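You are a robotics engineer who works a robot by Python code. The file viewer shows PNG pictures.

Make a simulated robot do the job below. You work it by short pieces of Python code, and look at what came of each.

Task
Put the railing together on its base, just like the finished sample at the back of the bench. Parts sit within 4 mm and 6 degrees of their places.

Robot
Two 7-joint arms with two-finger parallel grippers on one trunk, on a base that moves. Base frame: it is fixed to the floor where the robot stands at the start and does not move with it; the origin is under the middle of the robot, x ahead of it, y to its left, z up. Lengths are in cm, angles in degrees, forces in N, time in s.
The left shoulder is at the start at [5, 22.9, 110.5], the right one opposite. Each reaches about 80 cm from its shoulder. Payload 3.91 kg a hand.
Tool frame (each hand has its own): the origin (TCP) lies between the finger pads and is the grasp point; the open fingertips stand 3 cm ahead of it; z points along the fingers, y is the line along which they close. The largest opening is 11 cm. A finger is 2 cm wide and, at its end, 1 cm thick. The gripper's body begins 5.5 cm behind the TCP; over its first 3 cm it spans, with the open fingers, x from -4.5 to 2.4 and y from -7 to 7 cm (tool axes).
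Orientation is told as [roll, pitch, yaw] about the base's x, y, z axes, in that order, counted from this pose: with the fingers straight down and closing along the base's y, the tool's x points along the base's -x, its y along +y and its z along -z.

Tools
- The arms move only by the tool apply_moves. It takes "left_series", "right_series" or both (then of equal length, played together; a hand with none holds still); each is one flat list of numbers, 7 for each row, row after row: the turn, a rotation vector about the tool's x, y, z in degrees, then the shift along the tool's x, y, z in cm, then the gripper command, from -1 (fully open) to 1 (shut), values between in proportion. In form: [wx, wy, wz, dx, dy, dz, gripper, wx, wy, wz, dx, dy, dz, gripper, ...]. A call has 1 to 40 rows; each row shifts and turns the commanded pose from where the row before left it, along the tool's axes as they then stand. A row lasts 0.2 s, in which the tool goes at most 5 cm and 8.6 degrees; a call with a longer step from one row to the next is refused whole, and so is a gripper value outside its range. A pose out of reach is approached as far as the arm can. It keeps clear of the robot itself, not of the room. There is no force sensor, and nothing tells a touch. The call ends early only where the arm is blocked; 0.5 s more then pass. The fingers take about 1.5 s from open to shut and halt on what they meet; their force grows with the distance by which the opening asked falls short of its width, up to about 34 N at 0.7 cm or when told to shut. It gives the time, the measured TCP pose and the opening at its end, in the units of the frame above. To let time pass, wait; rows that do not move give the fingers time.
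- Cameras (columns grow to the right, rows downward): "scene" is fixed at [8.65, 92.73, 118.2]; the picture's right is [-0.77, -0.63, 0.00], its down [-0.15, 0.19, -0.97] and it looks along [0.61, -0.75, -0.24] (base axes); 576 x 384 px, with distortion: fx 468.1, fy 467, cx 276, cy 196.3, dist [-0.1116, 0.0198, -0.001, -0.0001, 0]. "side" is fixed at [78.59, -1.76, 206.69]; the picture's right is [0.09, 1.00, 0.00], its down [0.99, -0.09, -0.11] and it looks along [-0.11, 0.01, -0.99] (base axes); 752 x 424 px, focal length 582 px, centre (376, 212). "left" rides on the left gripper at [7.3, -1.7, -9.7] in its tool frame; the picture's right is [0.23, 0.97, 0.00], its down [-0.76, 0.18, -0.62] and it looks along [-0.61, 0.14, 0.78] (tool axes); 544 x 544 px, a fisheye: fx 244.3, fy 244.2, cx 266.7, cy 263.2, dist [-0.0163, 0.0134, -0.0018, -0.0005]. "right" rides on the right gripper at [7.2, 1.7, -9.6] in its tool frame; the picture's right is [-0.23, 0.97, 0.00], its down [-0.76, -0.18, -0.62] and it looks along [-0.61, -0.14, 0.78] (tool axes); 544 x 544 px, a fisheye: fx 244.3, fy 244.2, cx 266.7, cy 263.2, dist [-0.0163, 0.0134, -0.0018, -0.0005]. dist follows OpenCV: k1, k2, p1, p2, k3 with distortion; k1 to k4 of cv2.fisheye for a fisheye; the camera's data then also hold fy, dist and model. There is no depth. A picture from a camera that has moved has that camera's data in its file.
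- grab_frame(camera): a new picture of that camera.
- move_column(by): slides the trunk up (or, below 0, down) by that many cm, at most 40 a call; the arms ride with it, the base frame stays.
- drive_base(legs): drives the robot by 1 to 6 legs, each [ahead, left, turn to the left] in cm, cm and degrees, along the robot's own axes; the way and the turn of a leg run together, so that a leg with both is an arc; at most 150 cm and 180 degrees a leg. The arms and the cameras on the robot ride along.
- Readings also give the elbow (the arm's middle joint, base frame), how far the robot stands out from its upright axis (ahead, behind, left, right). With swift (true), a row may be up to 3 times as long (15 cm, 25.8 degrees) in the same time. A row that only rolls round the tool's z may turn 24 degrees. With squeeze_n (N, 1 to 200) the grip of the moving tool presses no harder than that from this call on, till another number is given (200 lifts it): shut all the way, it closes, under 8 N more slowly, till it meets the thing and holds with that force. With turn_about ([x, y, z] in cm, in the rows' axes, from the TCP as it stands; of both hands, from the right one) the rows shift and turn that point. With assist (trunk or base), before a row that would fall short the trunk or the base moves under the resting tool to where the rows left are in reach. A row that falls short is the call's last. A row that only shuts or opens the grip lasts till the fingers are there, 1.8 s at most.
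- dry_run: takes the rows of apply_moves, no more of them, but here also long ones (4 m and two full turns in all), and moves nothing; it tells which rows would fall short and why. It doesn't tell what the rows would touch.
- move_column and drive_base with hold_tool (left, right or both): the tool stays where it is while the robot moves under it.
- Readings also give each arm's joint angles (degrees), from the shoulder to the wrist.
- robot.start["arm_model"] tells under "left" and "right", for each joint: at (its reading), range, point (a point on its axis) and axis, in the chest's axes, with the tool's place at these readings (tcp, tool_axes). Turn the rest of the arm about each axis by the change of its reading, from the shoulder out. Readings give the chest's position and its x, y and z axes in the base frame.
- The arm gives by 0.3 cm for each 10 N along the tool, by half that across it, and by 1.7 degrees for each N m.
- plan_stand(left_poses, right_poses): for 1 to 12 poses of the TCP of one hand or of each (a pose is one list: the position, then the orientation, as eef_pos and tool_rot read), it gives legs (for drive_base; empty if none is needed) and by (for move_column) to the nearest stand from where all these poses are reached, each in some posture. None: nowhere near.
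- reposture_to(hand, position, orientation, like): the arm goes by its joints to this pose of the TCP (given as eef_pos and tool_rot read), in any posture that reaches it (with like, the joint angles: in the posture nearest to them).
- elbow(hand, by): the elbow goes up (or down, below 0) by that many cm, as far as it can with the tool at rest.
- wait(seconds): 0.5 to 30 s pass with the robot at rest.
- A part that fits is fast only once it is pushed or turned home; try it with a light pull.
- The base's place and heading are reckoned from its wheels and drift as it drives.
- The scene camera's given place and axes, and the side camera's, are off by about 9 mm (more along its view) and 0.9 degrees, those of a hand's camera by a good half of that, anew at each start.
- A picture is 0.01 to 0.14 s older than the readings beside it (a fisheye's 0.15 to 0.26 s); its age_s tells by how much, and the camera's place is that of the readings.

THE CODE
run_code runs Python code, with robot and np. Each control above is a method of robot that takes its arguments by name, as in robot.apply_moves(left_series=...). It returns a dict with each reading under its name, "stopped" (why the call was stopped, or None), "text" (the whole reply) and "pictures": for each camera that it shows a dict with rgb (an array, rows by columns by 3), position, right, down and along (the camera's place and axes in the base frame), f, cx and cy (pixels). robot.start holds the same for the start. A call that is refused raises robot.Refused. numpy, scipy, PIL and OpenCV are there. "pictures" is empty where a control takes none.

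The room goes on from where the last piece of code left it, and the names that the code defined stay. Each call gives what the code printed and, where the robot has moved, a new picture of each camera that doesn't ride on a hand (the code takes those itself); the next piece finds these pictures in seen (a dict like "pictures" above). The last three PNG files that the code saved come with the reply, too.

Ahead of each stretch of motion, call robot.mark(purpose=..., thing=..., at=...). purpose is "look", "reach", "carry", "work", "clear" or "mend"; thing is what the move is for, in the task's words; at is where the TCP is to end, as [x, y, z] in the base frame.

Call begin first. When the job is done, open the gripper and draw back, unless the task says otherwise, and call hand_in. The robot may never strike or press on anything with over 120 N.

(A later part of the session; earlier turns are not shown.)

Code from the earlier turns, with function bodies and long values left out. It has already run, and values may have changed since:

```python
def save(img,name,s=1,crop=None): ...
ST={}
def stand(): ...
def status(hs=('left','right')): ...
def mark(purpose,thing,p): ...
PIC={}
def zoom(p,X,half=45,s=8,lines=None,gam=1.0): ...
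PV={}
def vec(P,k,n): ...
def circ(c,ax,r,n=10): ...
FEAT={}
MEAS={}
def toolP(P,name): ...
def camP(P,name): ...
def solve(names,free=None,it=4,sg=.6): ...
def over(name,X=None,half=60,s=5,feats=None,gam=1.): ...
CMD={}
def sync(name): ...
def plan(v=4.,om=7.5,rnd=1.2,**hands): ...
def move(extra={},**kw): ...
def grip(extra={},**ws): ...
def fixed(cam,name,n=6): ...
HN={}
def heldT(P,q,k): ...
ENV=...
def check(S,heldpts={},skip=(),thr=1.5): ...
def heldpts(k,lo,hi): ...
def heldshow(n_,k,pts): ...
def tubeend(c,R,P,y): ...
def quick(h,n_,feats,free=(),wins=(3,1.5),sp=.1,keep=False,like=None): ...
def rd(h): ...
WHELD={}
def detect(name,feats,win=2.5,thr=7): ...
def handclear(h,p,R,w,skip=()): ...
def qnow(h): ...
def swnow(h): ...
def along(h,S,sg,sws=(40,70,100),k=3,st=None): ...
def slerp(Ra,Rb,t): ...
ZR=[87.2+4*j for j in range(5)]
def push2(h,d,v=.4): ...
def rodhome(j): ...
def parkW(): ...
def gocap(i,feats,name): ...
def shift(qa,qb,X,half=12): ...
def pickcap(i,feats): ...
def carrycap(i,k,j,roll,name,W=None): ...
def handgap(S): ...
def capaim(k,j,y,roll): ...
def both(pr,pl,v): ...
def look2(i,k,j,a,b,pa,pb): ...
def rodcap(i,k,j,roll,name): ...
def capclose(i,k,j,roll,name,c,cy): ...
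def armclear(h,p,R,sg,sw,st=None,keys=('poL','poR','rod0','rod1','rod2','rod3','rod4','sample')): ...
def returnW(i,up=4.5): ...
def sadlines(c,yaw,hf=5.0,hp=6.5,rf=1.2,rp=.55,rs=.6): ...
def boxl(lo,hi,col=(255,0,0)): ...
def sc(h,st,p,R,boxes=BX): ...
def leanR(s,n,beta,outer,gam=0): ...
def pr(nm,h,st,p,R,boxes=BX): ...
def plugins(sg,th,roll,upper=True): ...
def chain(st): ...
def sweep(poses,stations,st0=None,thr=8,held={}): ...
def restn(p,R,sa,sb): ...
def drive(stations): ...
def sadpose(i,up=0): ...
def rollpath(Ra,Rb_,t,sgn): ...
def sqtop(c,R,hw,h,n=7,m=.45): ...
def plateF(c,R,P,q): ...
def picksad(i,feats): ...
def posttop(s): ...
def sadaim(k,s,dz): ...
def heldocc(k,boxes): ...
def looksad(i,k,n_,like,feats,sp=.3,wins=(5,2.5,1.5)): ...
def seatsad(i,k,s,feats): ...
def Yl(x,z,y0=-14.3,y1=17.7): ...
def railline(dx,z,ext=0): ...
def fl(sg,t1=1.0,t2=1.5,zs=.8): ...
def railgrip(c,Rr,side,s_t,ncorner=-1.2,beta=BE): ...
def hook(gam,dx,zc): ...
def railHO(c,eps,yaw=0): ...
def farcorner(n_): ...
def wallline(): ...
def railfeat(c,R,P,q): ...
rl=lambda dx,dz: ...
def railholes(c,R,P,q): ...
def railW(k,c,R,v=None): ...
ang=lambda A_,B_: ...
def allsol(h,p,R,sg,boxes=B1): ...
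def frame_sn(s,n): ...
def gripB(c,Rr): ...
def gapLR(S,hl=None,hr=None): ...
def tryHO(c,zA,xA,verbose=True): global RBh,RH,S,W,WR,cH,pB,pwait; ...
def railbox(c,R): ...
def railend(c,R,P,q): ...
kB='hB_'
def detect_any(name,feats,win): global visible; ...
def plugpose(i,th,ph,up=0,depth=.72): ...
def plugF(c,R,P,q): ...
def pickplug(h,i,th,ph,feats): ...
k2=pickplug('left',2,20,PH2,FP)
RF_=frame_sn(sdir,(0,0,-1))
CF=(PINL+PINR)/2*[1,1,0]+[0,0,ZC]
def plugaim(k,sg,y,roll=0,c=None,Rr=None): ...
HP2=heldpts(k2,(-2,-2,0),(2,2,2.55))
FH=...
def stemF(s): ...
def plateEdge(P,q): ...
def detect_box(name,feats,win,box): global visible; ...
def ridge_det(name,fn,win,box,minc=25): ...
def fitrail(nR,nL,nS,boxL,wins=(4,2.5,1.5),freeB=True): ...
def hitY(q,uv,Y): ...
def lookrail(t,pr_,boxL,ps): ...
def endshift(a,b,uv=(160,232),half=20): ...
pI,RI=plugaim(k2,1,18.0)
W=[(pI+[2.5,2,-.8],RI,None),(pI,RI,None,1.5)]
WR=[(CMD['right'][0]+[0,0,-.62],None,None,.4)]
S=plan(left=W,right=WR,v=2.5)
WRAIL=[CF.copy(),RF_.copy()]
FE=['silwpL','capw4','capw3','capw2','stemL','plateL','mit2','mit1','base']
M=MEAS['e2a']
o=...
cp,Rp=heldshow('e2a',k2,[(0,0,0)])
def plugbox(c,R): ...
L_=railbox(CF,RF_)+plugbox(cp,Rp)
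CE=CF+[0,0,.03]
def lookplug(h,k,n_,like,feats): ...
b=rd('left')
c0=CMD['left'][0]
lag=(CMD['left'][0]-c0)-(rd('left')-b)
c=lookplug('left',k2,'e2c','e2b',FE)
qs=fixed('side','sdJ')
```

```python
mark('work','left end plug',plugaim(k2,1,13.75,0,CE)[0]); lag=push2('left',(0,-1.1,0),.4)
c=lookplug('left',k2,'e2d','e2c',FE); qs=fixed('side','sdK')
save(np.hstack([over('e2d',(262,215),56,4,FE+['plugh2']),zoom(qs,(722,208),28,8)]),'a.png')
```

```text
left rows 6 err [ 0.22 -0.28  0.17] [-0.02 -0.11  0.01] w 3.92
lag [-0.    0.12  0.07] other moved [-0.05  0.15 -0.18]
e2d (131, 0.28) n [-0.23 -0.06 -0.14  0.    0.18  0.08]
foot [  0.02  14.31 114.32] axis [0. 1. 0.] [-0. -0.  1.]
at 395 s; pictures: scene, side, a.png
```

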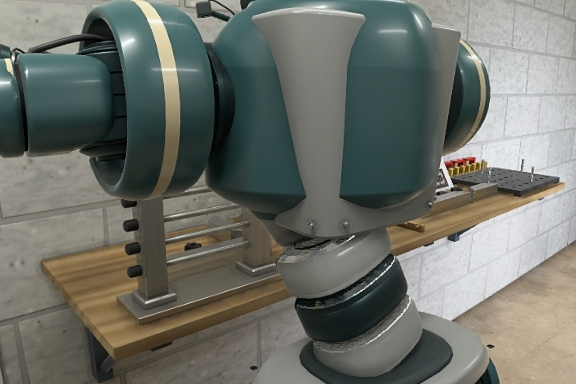

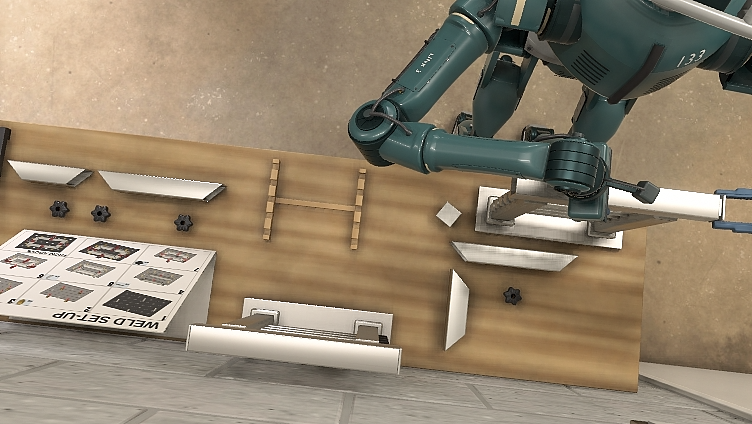

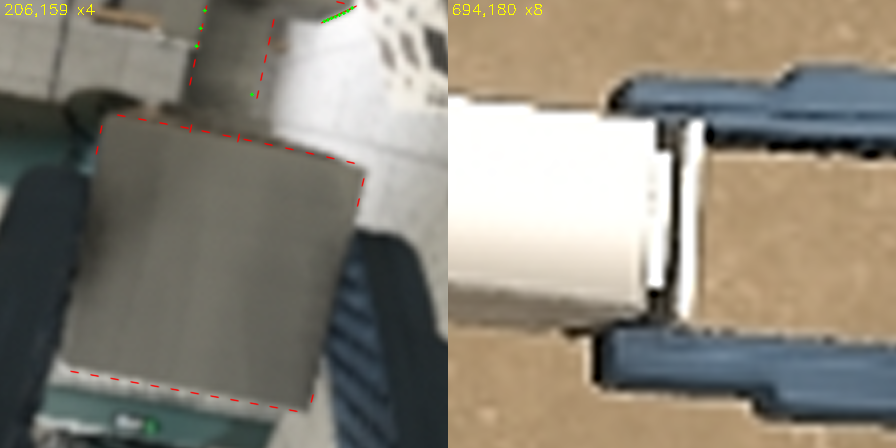

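```python
def tipy(n_,sg):
    t,R=toolP(PV,n_); return t+R@[-1,0,3]
def tippush(h,k,sg,n0,feats,tag):
    c,Rp=heldT(PV,camP(PV,n0),k); p0,R0=CMD[h]; a=RF_[:,1]*sg; cor=R0@np.array([-1,0,3.])
    grip(**{h:4.9}); WHELD[h]=0
    tgt=lambda y:CE+a*y-cor
    yb=(c-CE)@a+2.55+.4+.55
    move(v=.7,**{h:[(p0+a*(yb-(p0+cor-CE)@a),None,4.9),(tgt(yb),None,1.6,.25)]})
    quick(h,tag+'e',feats,wins=(3,2,1.5),sp=.2,like=n0); sync(tag+'e'); print('tip',tipy(tag+'e',sg),ST[h+'_gripper_width'])
    assert ST[h+'_gripper_width']<2.2
    lag=push2(h,tgt(16.3+.38-.22)-CMD[h][0],.4)
    quick(h,tag+'f',feats,wins=(3,2,1.5),sp=.2,like=tag+'e'); sync(tag+'f'); print('tip',tipy(tag+'f',sg)); return lag
lag=tippush('left',k2,1,'e2d',FE,'e2'); qs=fixed('side','sdL')
save(np.hstack([over('e2f',(262,215),56,4,FE),zoom(qs,(722,208),28,8)]),'a.png')
```

```text
left w 4.91 err [ 0.21 -0.07  0.24]
left rows 9 err [0.32 0.09 0.23] [-0.48 -0.29 -0.06] w 1.62
e2e (153, 0.37) n [-0.25 -0.05 -0.14  0.06  0.24  0.11]
tip [  0.13  17.71 114.27] 1.62
left rows 6 err [0.18 0.15 0.29] [ 0.01 -0.3   0.02] w 1.62
lag [ 0.04  0.03 -0.03] other moved [ 0.   -0.01  0.  ]
e2f (140, 0.4) n [-0.19 -0.26 -0.12  0.02  0.15  0.21]
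tip [  0.02  16.54 114.35]
at 400 s; pictures: scene, side, a.png
```

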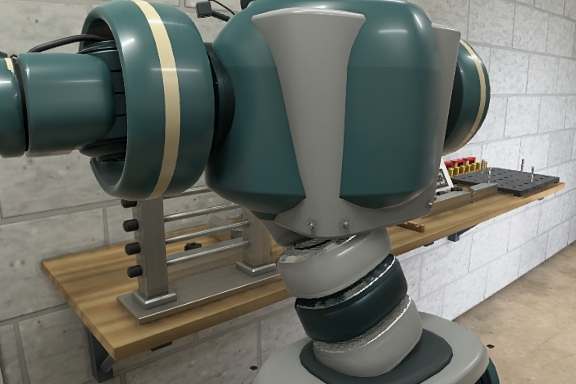

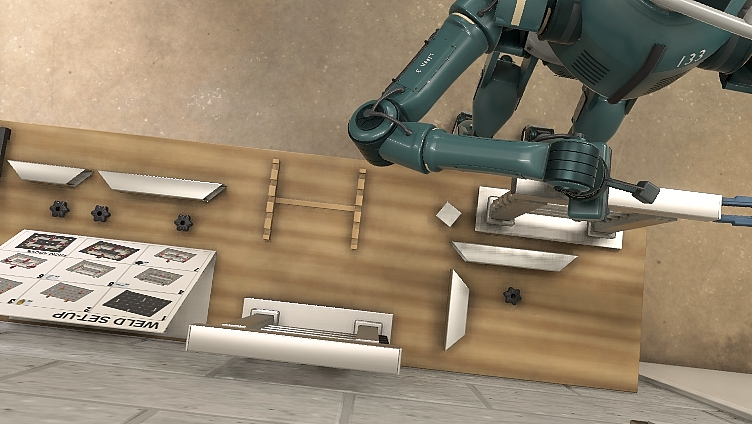

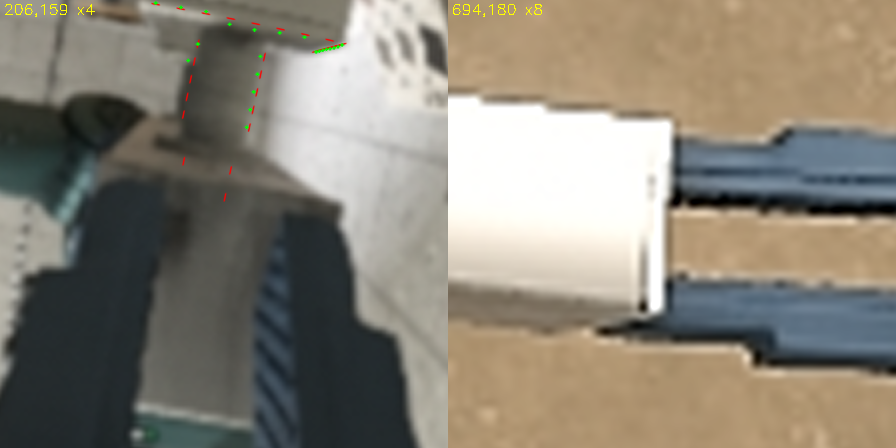

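```python
lag=push2('left',(0,-.35,0),.25); quick('left','e2g',FE,wins=(3,2,1.5),sp=.2,like='e2f'); sync('e2g'); print(tipy('e2g',1)); qs=fixed('side','sdM')
save(np.hstack([zoom(camP(PV,'sdL'),(718,208),20,10),zoom(qs,(718,208),20,10)]),'a.png')
# right hand: grasp options for the other plug and its insertion
st=stand(); P1=np.array([PV['plug10'],PV['plug11'],79.72]); y1=PV['plug12']; KR=('poR','pinR','hrail','rod4','rod3','rod2','rod1','sample'); print(P1,y1,swnow('right'))
for th in (20,):
    for ph in (y1,y1+90,y1+180,y1-90):
        p,R=plugpose(1,th,ph); s=''
        for sw in (40,65,90):
            a=armclear('right',p,R,1,sw,keys=KR); s+=' | '+('NO' if a is None else '%.1f %s'%(a[1][0],a[2][3:]))
        print(th,round(ph),s,handclear('right',p,R,5.4,skip=['plug1',('fingers','bench')]))
for ro in (0,90,180,-90):
    R=plugins(-1,20,ro); p=np.array([0,-16.3,114.3])-R@[0,0,2.4]; s=''
    for sw in (30,60,90):
        a=armclear('right',p,R,1,sw,keys=KR); s+=' | '+('NO' if a is None else '%s'%(a[2]))
    print('ins',ro,'z',R[:,2].round(1),'cam',R[:,0].round(1),s)
```

```text
left rows 3 err [0.25 0.39 0.24] [ 0.01 -0.23 -0.05] w 1.62
lag [-0.05 -0.34  0.  ] other moved [ 0.03 -0.06  0.15]
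e2g (139, 0.35) n [-0.3  -0.1  -0.28 -0.01  0.14  0.19]
[  0.02  16.5  114.38]
[  2.2  -22.14  79.72] -32.84875672968868 70.0
20 -33  | 5.1 [ 129 -161  111   70] | 5.1 [ 129 -145  100   91] | 5.1 [ 129 -134   85  109] (-1.1, 'body', 'poR')
20 57  | 14.2 [ 123 -129   99  -30] | 14.2 [ 123 -117   80  -18] | 14.2 [ 123 -109   59   -9] (2.8, 'fingers', 'mit1')
20 147  | NO | 14.1 [ 102 -101  103 -106] | 14.1 [ 102  -86   83 -105] (1.8, 'fingers', 'mit1')
20 -123  | NO | NO | NO (-1.4, 'body', 'poR')
ins 0 z [ 0.   0.9 -0.3] cam [ 0.  -0.3 -0.9]  | [ 33  40   5 118 -59  95 148] | [ 36  66 -14 118 -42  74 131] | [ 121   81 -113  118  -18   61  107]
ins 90 z [ 0.3  0.9 -0. ] cam [ 0.9 -0.3 -0. ]  | [  7  36  21 132 -64  70  56] | [ -7  61  18 132 -42  48  36] | [ 106   96 -109  132   -2   37   -2]
ins 180 z [0.  0.9 0.3] cam [ 0.  -0.3  0.9]  | [ 10  32   9 116 -39  75 -56] | [  9  56  -8 116 -15  63 -81] | [  45   78  -58  116   14   63 -110]
ins -90 z [-0.3  0.9 -0. ] cam [-0.9 -0.3 -0. ]  | [  33   34   -3  103  -41   98 -138] | [  41   57  -28  103  -23   86 -158] | NO
at 401 s; pictures: scene, side, a.png
```

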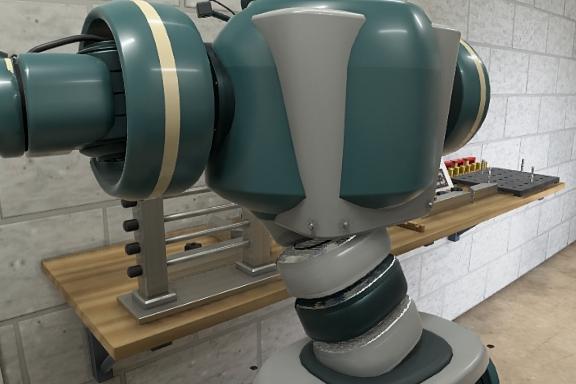

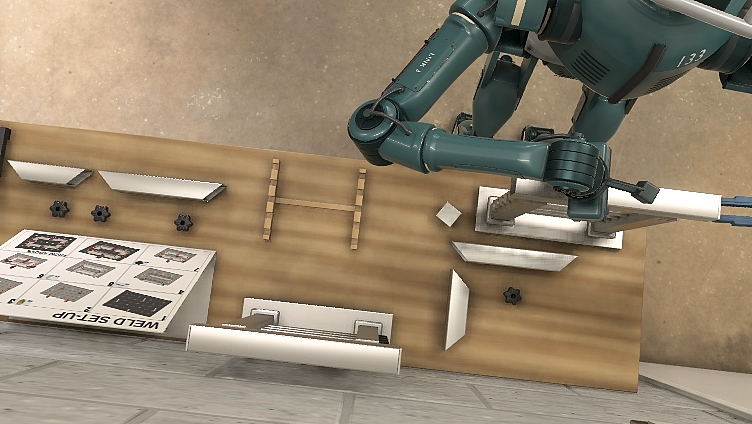

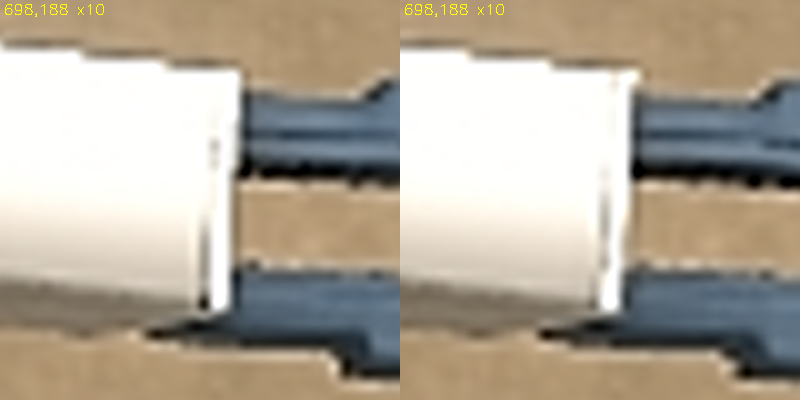

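```python
PH1=y1+90; sync('g6R'); p0,R0=CMD['right']; ph_,Rh=plugpose(1,20,PH1,5)
mark('clear','handrail',p0-6*R0[:,2]); push2('left',(0,.5,0),.3); grip(right=5.8); WHELD['right']=0
W=[(p0-4.5*R0[:,2]+[0,0,1],None,None,1.6),((2,-22,121),slerp(R0,Rh,.3),None),((2,-28,106),slerp(R0,Rh,.8),None),(ph_+[0,-1.2,2.5],Rh,None),(ph_,Rh,None,2)]
S=plan(right=W,rnd=2); check(S,thr=4); along('right',S['right'],1,(50,80),k=4)
print([min((armclear('right',p,R,1,sw,keys=KR) or (0,(99,)))[1] for p,R,_ in S['right']) for sw in (50,70,90)])
```

```text
left rows 4 err [ 0.15 -0.34  0.2 ] [-0.06 -0.2  -0.1 ] w 1.62
lag [0.1  0.42 0.01] other moved [-0.02  0.05  0.  ]
right w 5.78 err [ 0.25  0.32 -0.36]
right near: {('fingers', 'hrail'): (0.8, 4.0), ('body', 'hrail'): (2.1, 0.5)}
[  0  -3 116]  | [ 75  23 -39 117 -80 104  -2] | [ 99  38 -67 117 -65  80  -9]
[  0  -5 119]  | [ 81  26 -37 114 -74 106  -2] | [104  42 -67 114 -58  83 -13]
[  1 -17 121]  | [ 81  45 -33 111 -66 110 -12] | [114  60 -78 111 -51  89 -25]
[  2 -26 111]  | [ 55  57 -18 118 -77 112 -18] | [103  75 -80 118 -64  87 -27]
[  2 -25  97]  | [  22   51   -8  127 -103  105  -19] | [ 49  75 -47 127 -90  78 -16]
[  2 -23  90]  | [  13   46  -14  127 -117   98  -20] | [  39   69  -51  127 -105   72  -10]
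[  2 -23  90]  | [  13   46  -14  127 -117   98  -20] | [  39   69  -51  127 -105   72  -10]
[(8.3, 'hrail'), (11.9, 'hrail'), (13.1, 'hrail')]
at 403 s; pictures: scene, side
```

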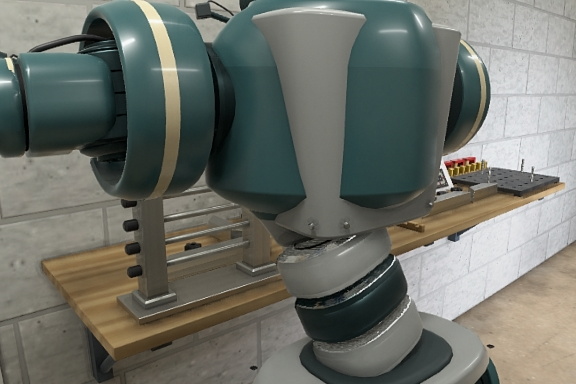

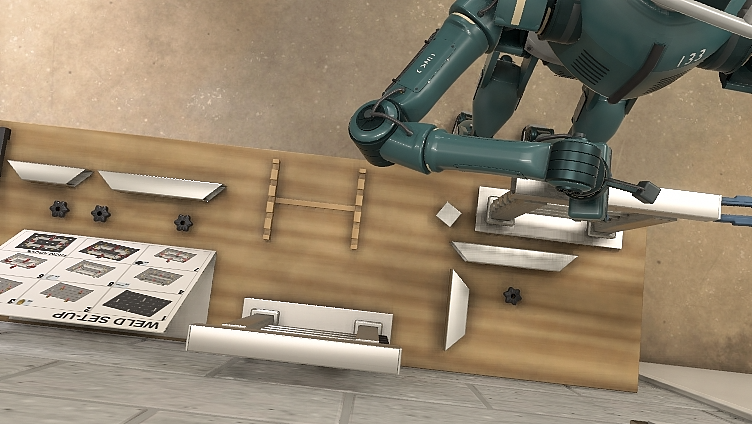

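```python
W=[(p0-4.5*R0[:,2]+[0,0,2],None,None,1.6),((2,-23,122),slerp(R0,Rh,.3),None),((2,-28,106),slerp(R0,Rh,.8),None),(ph_+[0,-1.2,2.5],Rh,None),(ph_,Rh,None,2)]
WL=[(CMD['left'][0]+[0,.45,0],None,None,.4),(CMD['left'][0]+[0,.5,0],None,None,.004)]
S=plan(right=W,left=WL,rnd=2); check({'right':S['right']},thr=3); print(len(S['right']))
mark('reach','right end plug',plugpose(1,20,PH1)[0]); move(right=W,left=WL,rnd=2); status()
FP1=['base','mit1','mit2','plug1','silwpR']
quick('right','p1a',FP1,wins=(5,2.5,1.5),sp=.3,like='b0d'); save(over('p1a',(280,200),190,2,FP1),'b.png')
```

```text
right near: {('fingers', 'hrail'): (0.9, 3.5), ('body', 'hrail'): (2.1, 0.5)}
22
right rows 21 err [ 0.25  0.17 -0.31] [-0.32  0.43  0.13] w 5.78
left rows 21 err [ 0.07 -0.29  0.15] [-0.16 -0.16 -0.2 ] w 1.62
left [  0.08  20.38 114.61] z [0.003, -0.941, -0.339] x [0.009, 0.339, -0.941] w 1.62 q [77, 90, -65, 126, 155, -56, -64] elb [-24.  56. 116.]
right [  2.   -22.68  89.41] z [0.178, 0.283, -0.943] x [0.51, 0.792, 0.334] w 5.78 q [56, 71, -70, 126, -103, 67, -8] elb [-22. -50. 110.]
stand [-34.07   2.82  -3.59 115.8 ] t 407.9
p1a (119, 0.34) n [-0.11 -0.34  0.23 -0.22 -0.2   0.07]
at 408 s; pictures: scene, side, b.png
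```

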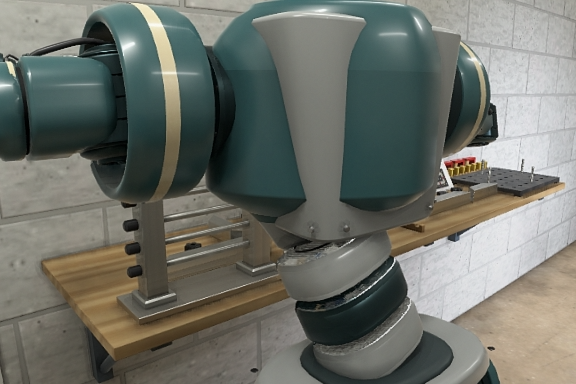

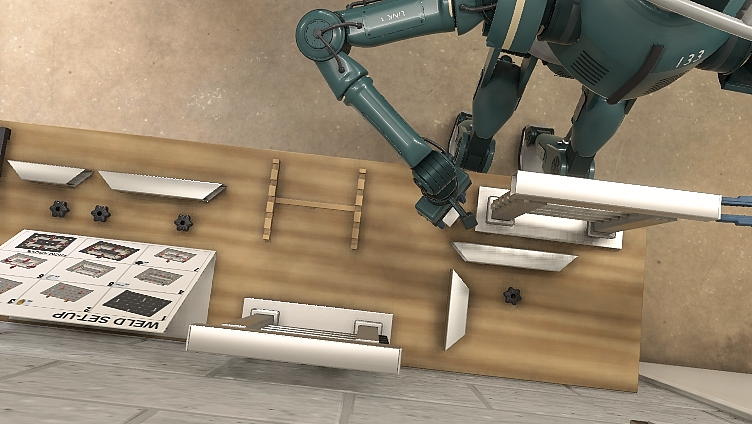

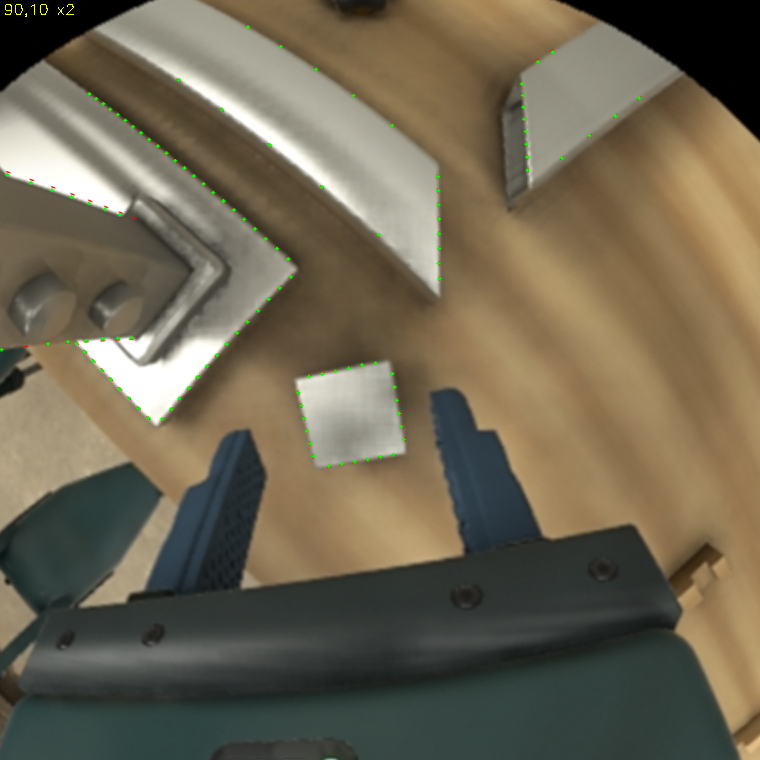

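```python
k1=pickplug('right',1,20,PH1,FP1); assert 3.8<ST['right_gripper_width']<4.02
HP1=heldpts(k1,(-2,-2,0),(2,2,2.55)); p0,R0=CMD['right']; pI,RI=plugaim(k1,-1,18.2,90,CE); print(pI,RI[:,2],RI[:,0])
W=[(p0+[0,-.8,4],None,None,1.6),((2,-27,100),slerp(R0,RI,.4),None),((.5,-26.5,112),slerp(R0,RI,.9),None),(pI,RI,None,2)]
S=plan(right=W,rnd=2); print(len(S['right'])); check(S,{'right':HP1},thr=4,skip=['bench']); along('right',S['right'],1,(50,80),k=3)
```

```text
right rows 7 err [ 0.17  0.36 -0.1 ] [0.02 0.21 0.23] w 5.46
p1b (94, 0.32) n [-0.28 -0.36  0.13 -0.22 -0.19  0.11]
off [-0.03  0.11  0.16] [-0.16 -0.04  0.31]
right w 3.91 err [ 0.26  0.27 -0.14]
p1c (67, 0.24) n [-0.19 -0.27 -0.02 -0.24 -0.22  0.08]
hp1_ [-0.09 -0.04  0.14 -0.04  0.22 -0.16] {'p1c': (28, 0.46)} (array([-0.99, -0.04,  5.15]), array([[-0.94,  0.  ,  0.34],
       [ 0.  ,  1.  , -0.  ],
       [-0.34,  0.  , -0.94]]))
[ -0.86 -23.41 114.24] [ 0.34  0.94 -0.  ] [ 0.94 -0.34 -0.  ]
21
right near: {('fingers', 'base'): (3.8, 0.5), ('fingers', 'mit1'): (3.0, 1.0), ('held', 'base'): (3.4, 0.5), ('held', 'mit1'): (2.8, 1.0), ('held', 'hrail'): (2.2, 20.0)}
[  2 -23  85]  | [   7   44  -15  123 -123   92  -25] | [  32   66  -51  123 -112   68  -12]
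[  2 -23  88]  | [  10   46  -12  125 -118   95  -23] | [  34   69  -48  125 -106   70  -12]
[  2 -25  93]  | [  13   49   -5  121 -100   98  -15] | [ 33  73 -38 121 -86  72 -14]
[  2 -26  99]  | [ 14  53   3 114 -79  97  -5] | [ 26  78 -25 114 -62  73 -13]
[  1 -27 104]  | [ 11  55   9 111 -62  91   8] | [ 10  80  -7 111 -43  71  -8]
[  1 -27 109]  | [  4  56  18 114 -50  81  21] | [-17  80  21 114 -28  65   1]
[  0 -25 113]  | [ -4  55  26 122 -43  67  35] | [-40  77  43 122 -16  53   9]
[ -1 -23 114]  | [ -6  54  27 126 -44  62  39] | [-44  76  47 126 -14  49  11]
at 411 s; pictures: scene, side, a.png
```

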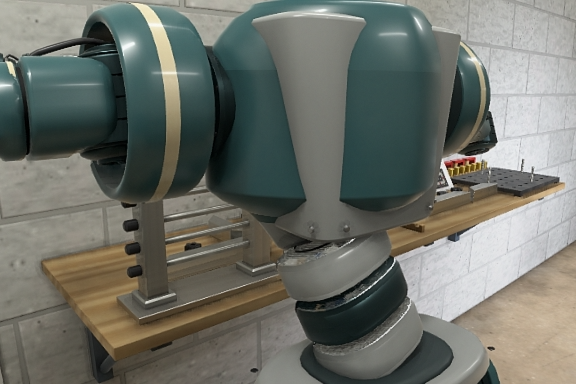

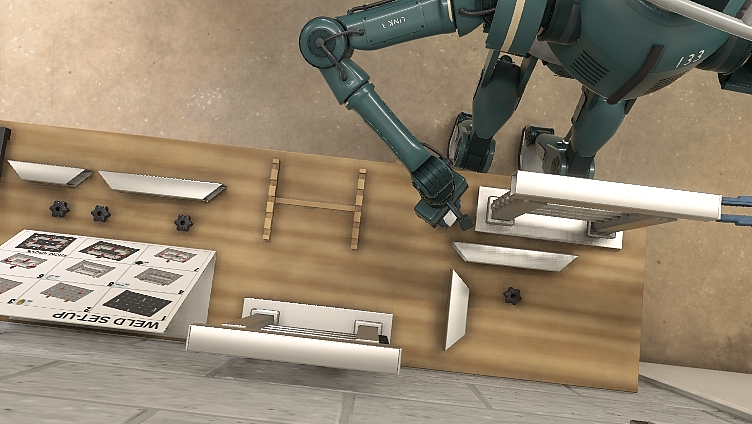

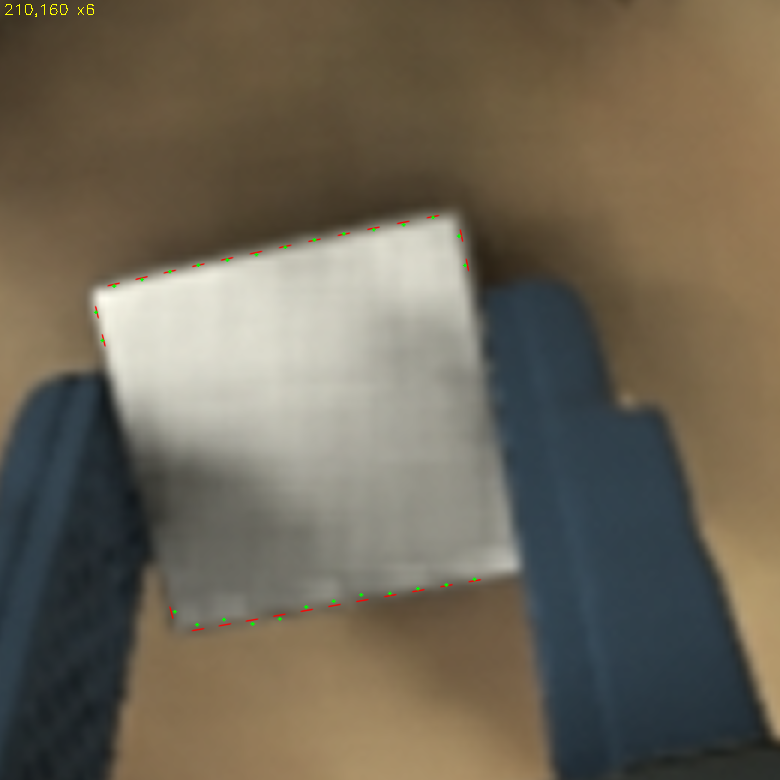

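```python
mark('carry','right end plug',plugaim(k1,-1,14.5,90,CE)[0]); move(right=W,rnd=2); status()
def plateEdgeR(P,q):
    c=posttop('R')[0]*[1,1,0]; X,T=sqtop(c,np.eye(3),1.97,109.45,8,.3); i=np.r_[0:8,24:32]; return X[i],T[i]
FEAT['plateR']=plateEdgeR
for j in range(5): FEAT['headw%d'%j]=lambda P,q,j=j:circ(np.array([0,-14.06,ZR[j]-.03]),(0,1,0),.875,14)
FEAT['topwrR']=lambda P,q:tubeend(*WRAIL,P,-16)
FE1=['silwpR','silwpL','stemR','base','mit1','headw4','headw3','bench']
HN[k1].append('e1a'); quick('right','e1a',FE1,wins=(5,2.5,1.5),sp=.3,like='b0d'); cp,Rp=heldshow('e1a',k1,[(0,0,0)])
save(over('e1a',(300,200),190,2,FE1+['plugh1','topwrR','silwr','plateR']),'a.png'); qs=fixed('side','sdN'); L_=railbox(CF,RF_)+plugbox(cp,Rp)
save(np.hstack([zoom(qs,(500,182),30,8),zoom(qs,(500,182),30,8,L_)]),'b.png')
```

```text
right rows 20 err [ 0.35  0.37 -0.08] [ 0.35 -0.05 -0.07] w 3.91
left [  0.09  20.37 114.61] z [0.003, -0.94, -0.34] x [0.009, 0.34, -0.94] w 1.62 q [77, 90, -65, 126, 155, -56, -64] elb [-24.  56. 116.]
right [ -0.51 -23.03 114.16] z [0.339, 0.941, 0.005] x [0.941, -0.339, -0.003] w 3.91 q [54, 100, -61, 126, 10, 47, -12] elb [-35. -51. 119.]
stand [-34.07   2.82  -3.59 115.8 ] t 415.2
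e1a (188, 0.32) n [-0.34 -0.6  -0.52 -0.14 -0.09 -0.04]
e1a hp1_ tool [ -0.81 -23.65 113.82] [array([ -0.01, -18.47, 113.87])] axes [[-1.0, 0.003, -0.001], [0.001, 0.001, -1.0], [-0.003, -1.0, -0.001]]
at 415 s; pictures: scene, side, a.png, b.png
```

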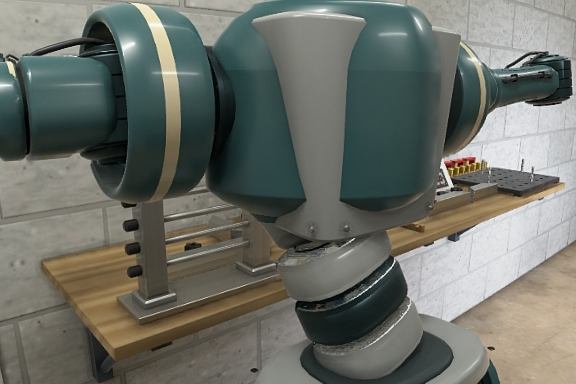

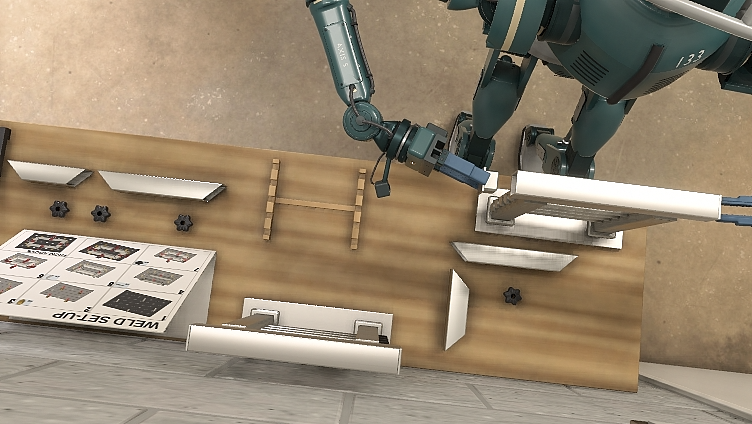

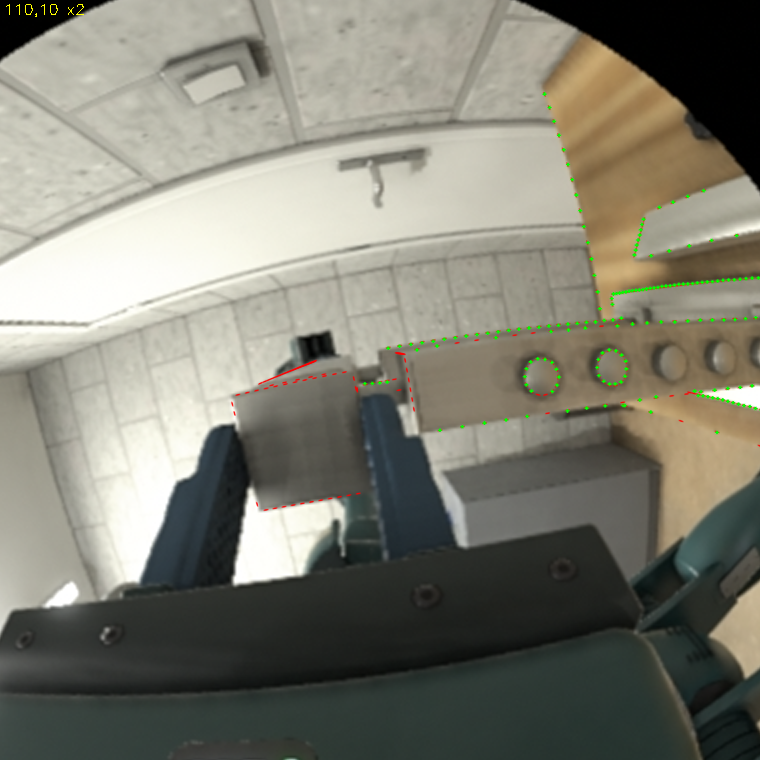

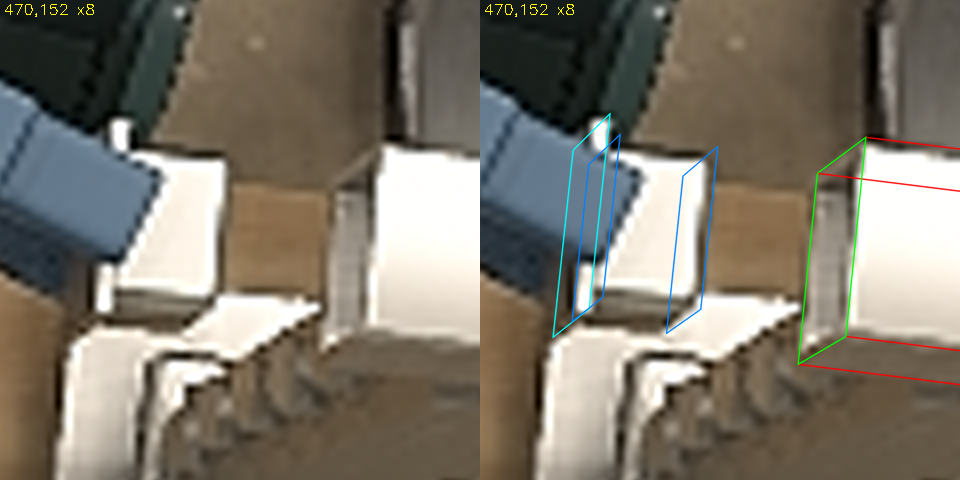

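```python
q=camP(PV,'e1a'); cR=posttop('R')[0]*[1,1,0]; tt=np.linspace(0,2*np.pi,40)
L_=railbox(CF,RF_)+[(cR+np.c_[1.2*np.cos(tt),1.2*np.sin(tt),112.25+0*tt],(255,0,255)),(cR+np.array([[2,2,109.5],[2,-2,109.5],[-2,-2,109.5]]),(255,255,0))]
save(np.hstack([zoom(q,(275,205),55,6,None,.8),zoom(q,(275,205),55,6,L_,.8)]),'a.png')
qs=camP(PV,'sdN'); qo=camP(PV,'sdH'); print('rail right end, pressed vs now', end=' ')
A_=qo['rgb'][190:200,508:535].astype(np.float32).mean(2); B_=qs['rgb'][190:200,508:535].astype(np.float32).mean(2); print(np.round(A_[2]).astype(int),np.round(B_[2]).astype(int))
```

```text
rail right end, pressed vs now [ 69  88 105  65  86  89  64  53  79 151 113 116 120 115 119 114 114 111 111 108 102 106  95  97  94  94  90] [ 69  79 143 174 136 145 133 151 226 214 214 208 206 203 202 202 202 204 205 205 205 206 208 209 209 210 211]
at 415 s; pictures: a.png
```

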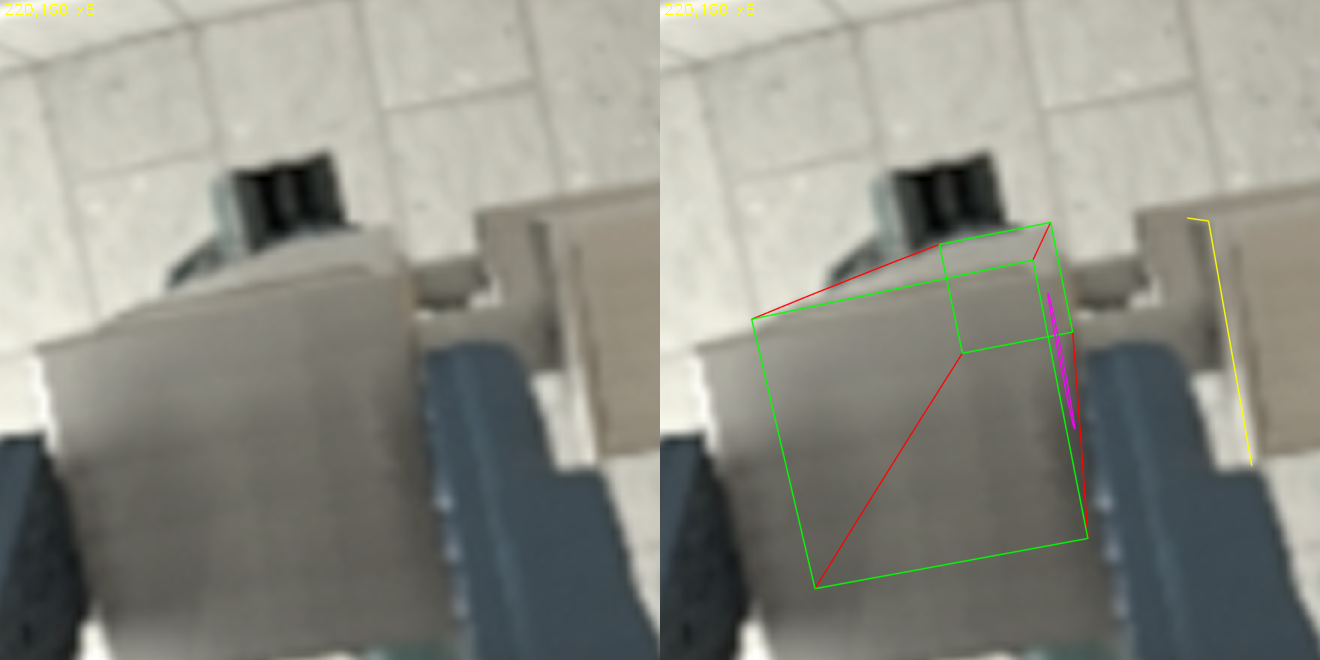

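```python
CE=CF+[.05,0,.02]; PV[k1+'2']=0.; PV[k1+'0']=-.04; sync('e1a')
move(v=.6,right=[(*plugaim(k1,-1,16.4,90,CE),None)]); c=lookplug('right',k1,'e1b','e1a',FE1)
assert np.abs((c-CE)[[0,2]]).max()<.32
b=rd('right'); c0=CMD['right'][0]; move(v=.4,right=[(*plugaim(k1,-1,min(-c[1],16.4)-.15,90,CE),None),(*plugaim(k1,-1,15.4,90,CE),None)]); lag=(CMD['right'][0]-c0)-(rd('right')-b); print('lag',lag)
c=lookplug('right',k1,'e1c','e1b',FE1); qs=fixed('side','sdO')
save(np.hstack([over('e1c',(275,215),60,4,FE1+['plugh1']),zoom(qs,(505,182),30,8)]),'a.png')
```

```text
right rows 7 err [0.19 0.48 0.35] [ 0.22 -0.11  0.13] w 3.91
e1b (179, 0.27) n [-0.25 -0.69 -0.38 -0.17 -0.03 -0.04]
foot [ -0.07 -16.57 114.33] axis [-0. -1. -0.] [-1.  0. -0.]
right rows 6 err [0.3  0.5  0.37] [ 0.07  0.05 -0.07] w 3.91
lag [-0.04  0.13 -0.07]
e1c (169, 0.29) n [-0.34 -0.64 -0.25 -0.13 -0.02 -0.02]
foot [ -0.   -15.69 114.34] axis [-0. -1.  0.] [-1.  0.  0.]
at 418 s; pictures: scene, side, a.png
```

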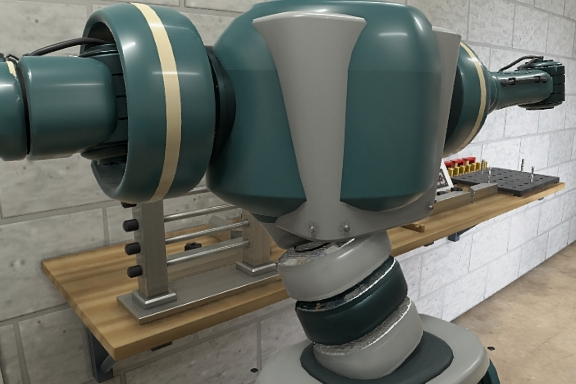

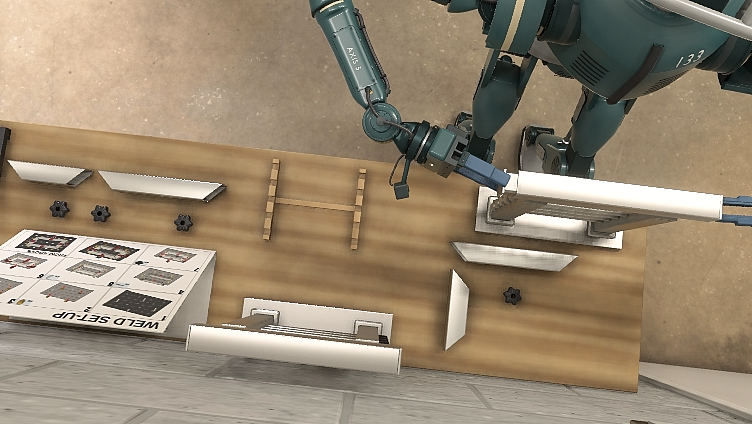

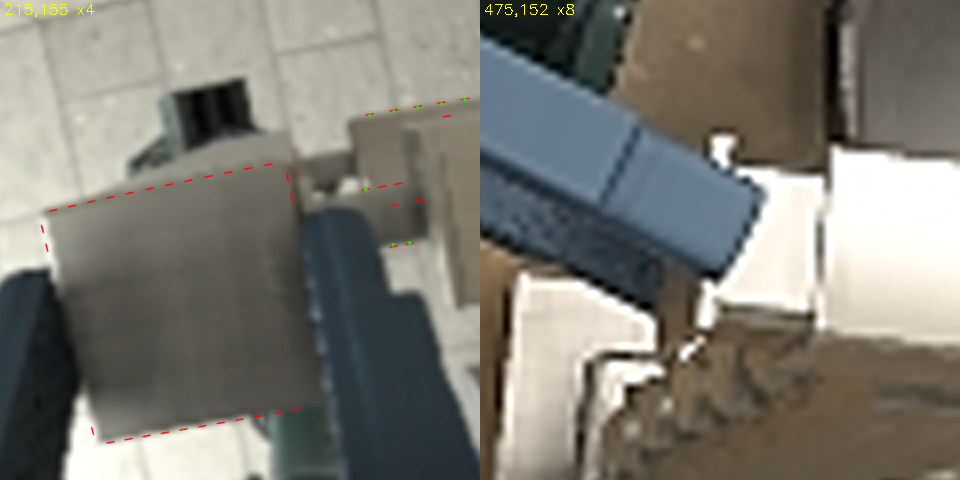

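```python
import inspect
status()
print(FE1, FE, CF, CE)
```

```text
left [  0.12  20.29 114.63] z [0.003, -0.94, -0.34] x [0.009, 0.34, -0.94] w 1.62 q [77, 90, -65, 126, 155, -56, -64] elb [-24.  56. 116.]
right [ -0.51 -19.96 114.6 ] z [0.339, 0.941, -0.0] x [0.941, -0.339, -0.003] w 3.91 q [54, 98, -59, 130, 8, 40, -10] elb [-34. -51. 118.]
stand [-34.07   2.82  -3.59 115.8 ] t 418.4
['silwpR', 'silwpL', 'stemR', 'base', 'mit1', 'headw4', 'headw3', 'bench'] ['silwpL', 'capw4', 'capw3', 'capw2', 'stemL', 'plateL', 'mit2', 'mit1', 'base'] [ -0.01  -0.03 114.25] [  0.04  -0.03 114.27]
at 418 s; pictures: none, as the robot has not moved
```

```python
quick('left','e2h',FE,wins=(3,2,1.5),sp=.2,like='e2g'); print('tip',tipy('e2h',1), 'cmd',CMD['left'][0], toolP(PV,'e2h')[0])
print('tip e2g',tipy('e2g',1),'e2f',tipy('e2f',1))
print(CMD['right'][0], toolP(PV,'e1c')[0])
qs=fixed('side','sdE0')
save(zoom(qs,(376,182),170,4),'a.png')
```

```text
e2h (141, 0.33) n [-0.23 -0.1  -0.22  0.03  0.14  0.19]
tip [ -0.08  16.97 114.32] cmd [  0.    20.66 114.46] [ -0.09  20.13 114.4 ]
tip e2g [  0.02  16.5  114.38] e2f [  0.02  16.54 114.35]
[ -0.82 -20.72 114.3 ] [ -0.82 -20.72 114.3 ]
at 418 s; pictures: a.png
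```

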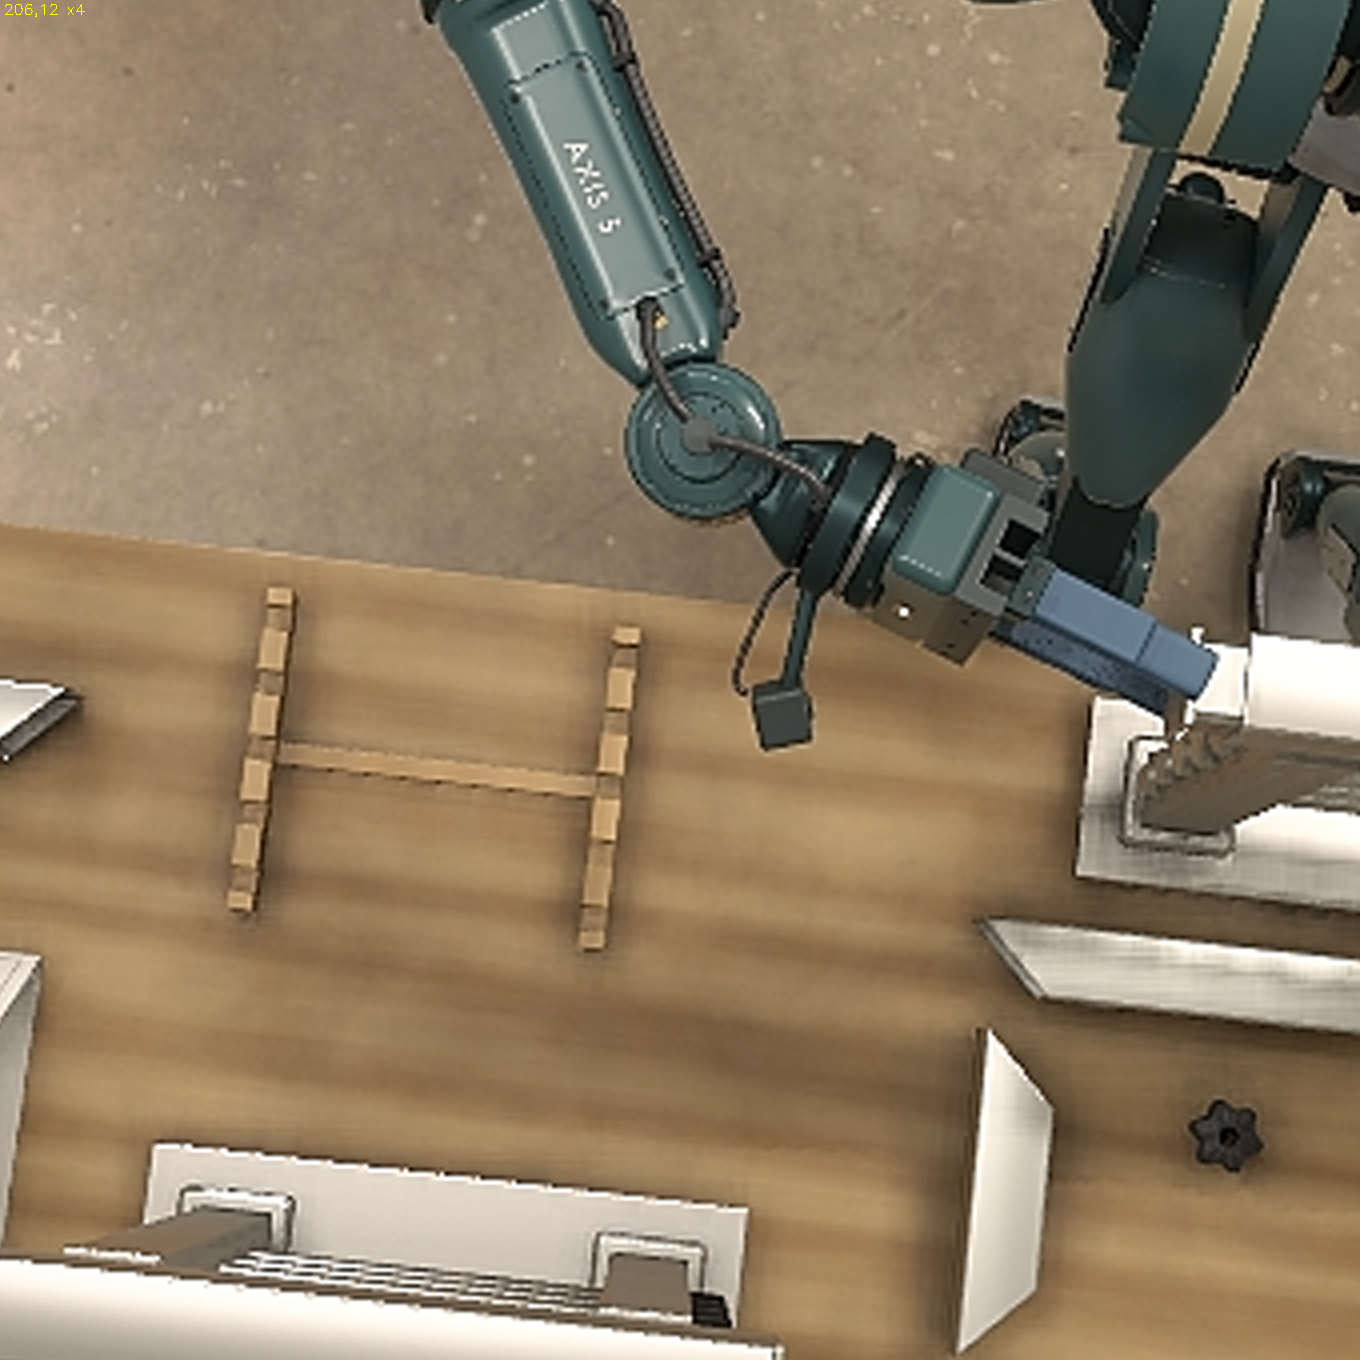

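```python
mark('work','right end plug',CMD['right'][0]+[0,1.15,0])
b={h:rd(h) for h in ('left','right')}
move(v=.4,left=[(CMD['left'][0]+[0,-.42,0],None,None)],right=[(CMD['right'][0]+[0,.55,0],None,None)])
lagR=np.array([0,.55,0])-(rd('right')-b['right']); print('lagR',lagR,'left moved',rd('left')-b['left'])
if abs(lagR[1])<.25:
    push2('right',(0,.6,0),.4)
c=lookplug('right',k1,'e1d','e1c',FE1)
quick('left','e2i',FE,wins=(3,2,1.5),sp=.2,like='e2h'); print('tip',tipy('e2i',1))
qs=fixed('side','sdE1'); save(zoom(qs,(505,182),30,12),'a.png')
```

```text
left rows 3 err [ 0.25 -0.26  0.3 ] [-0.16 -0.23 -0.21] w 1.62
right rows 3 err [0.29 0.77 0.34] [ 0.08  0.04 -0.07] w 3.91
lagR [ 0.02 -0.01 -0.04] left moved [ 0.14 -0.31  0.13]
right rows 3 err [0.3  0.73 0.18] [-0.14  0.01 -0.17] w 3.91
lag [-0.01  0.04  0.16] other moved [ 0.01 -0.02  0.  ]
e1d (159, 0.33) n [-0.28 -0.69 -0.29 -0.03 -0.05 -0.01]
foot [  0.03 -14.38 114.29] axis [-0.01 -1.    0.01] [-1.    0.01  0.  ]
e2i (134, 0.31) n [-0.22 -0.13 -0.15  0.    0.16  0.13]
tip [ -0.06  16.6  114.36]
at 420 s; pictures: scene, side, a.png
```

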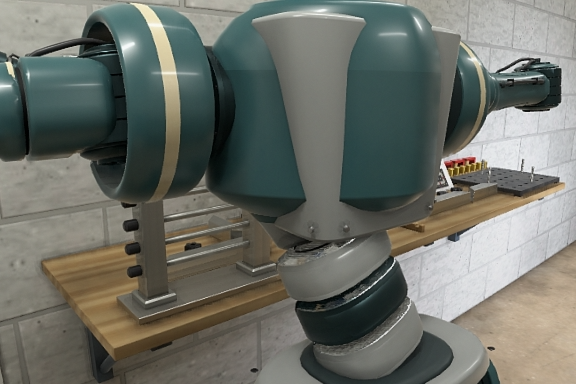

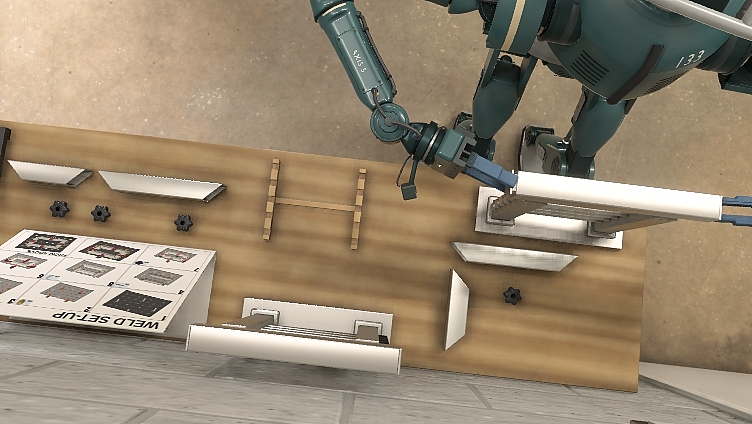

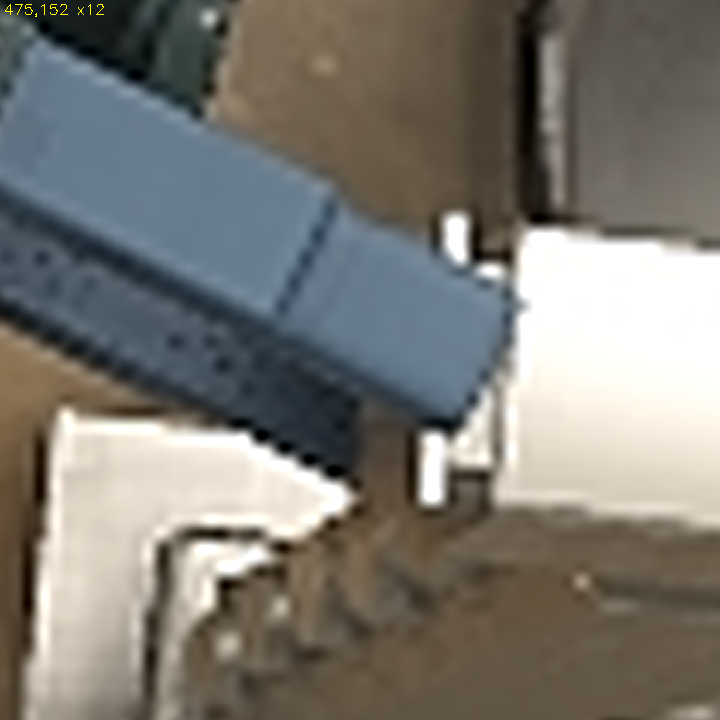

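```python
mark('work','right end plug',CE+RF_[:,1]*-16.46-CMD['right'][1]@np.array([-1,0,3.]))
lag=tippush('right',k1,-1,'e1d',FE1,'e1')
quick('left','e2j',FE,wins=(3,2,1.5),sp=.2,like='e2i'); print('tip',tipy('e2j',1))
qs=fixed('side','sdE2'); save(zoom(qs,(505,182),30,12),'a.png')
save(PIC['e1f']['rgb'].astype(np.uint8),'b.png')
```

```text
right w 4.92 err [0.22 0.79 0.4 ]
right rows 8 err [0.4  0.84 0.2 ] [ 0.34 -0.07 -0.03] w 1.64
e1e (170, 0.32) n [-0.38 -0.78 -0.42 -0.03 -0.02  0.02]
tip [  0.03 -17.66 114.28] 1.64
right rows 6 err [0.3  0.4  0.31] [0.05 0.02 0.05] w 1.64
lag [ 0.08  0.22 -0.1 ] other moved [-0.01 -0.01  0.  ]
e1f (168, 0.37) n [-0.34 -0.86 -0.4  -0.06  0.01  0.04]
tip [ -0.11 -16.85 114.33]
e2j (133, 0.25) n [-0.2  -0.13 -0.16  0.02  0.15  0.09]
tip [ -0.06  16.6  114.37]
at 425 s; pictures: scene, side, a.png, b.png
```

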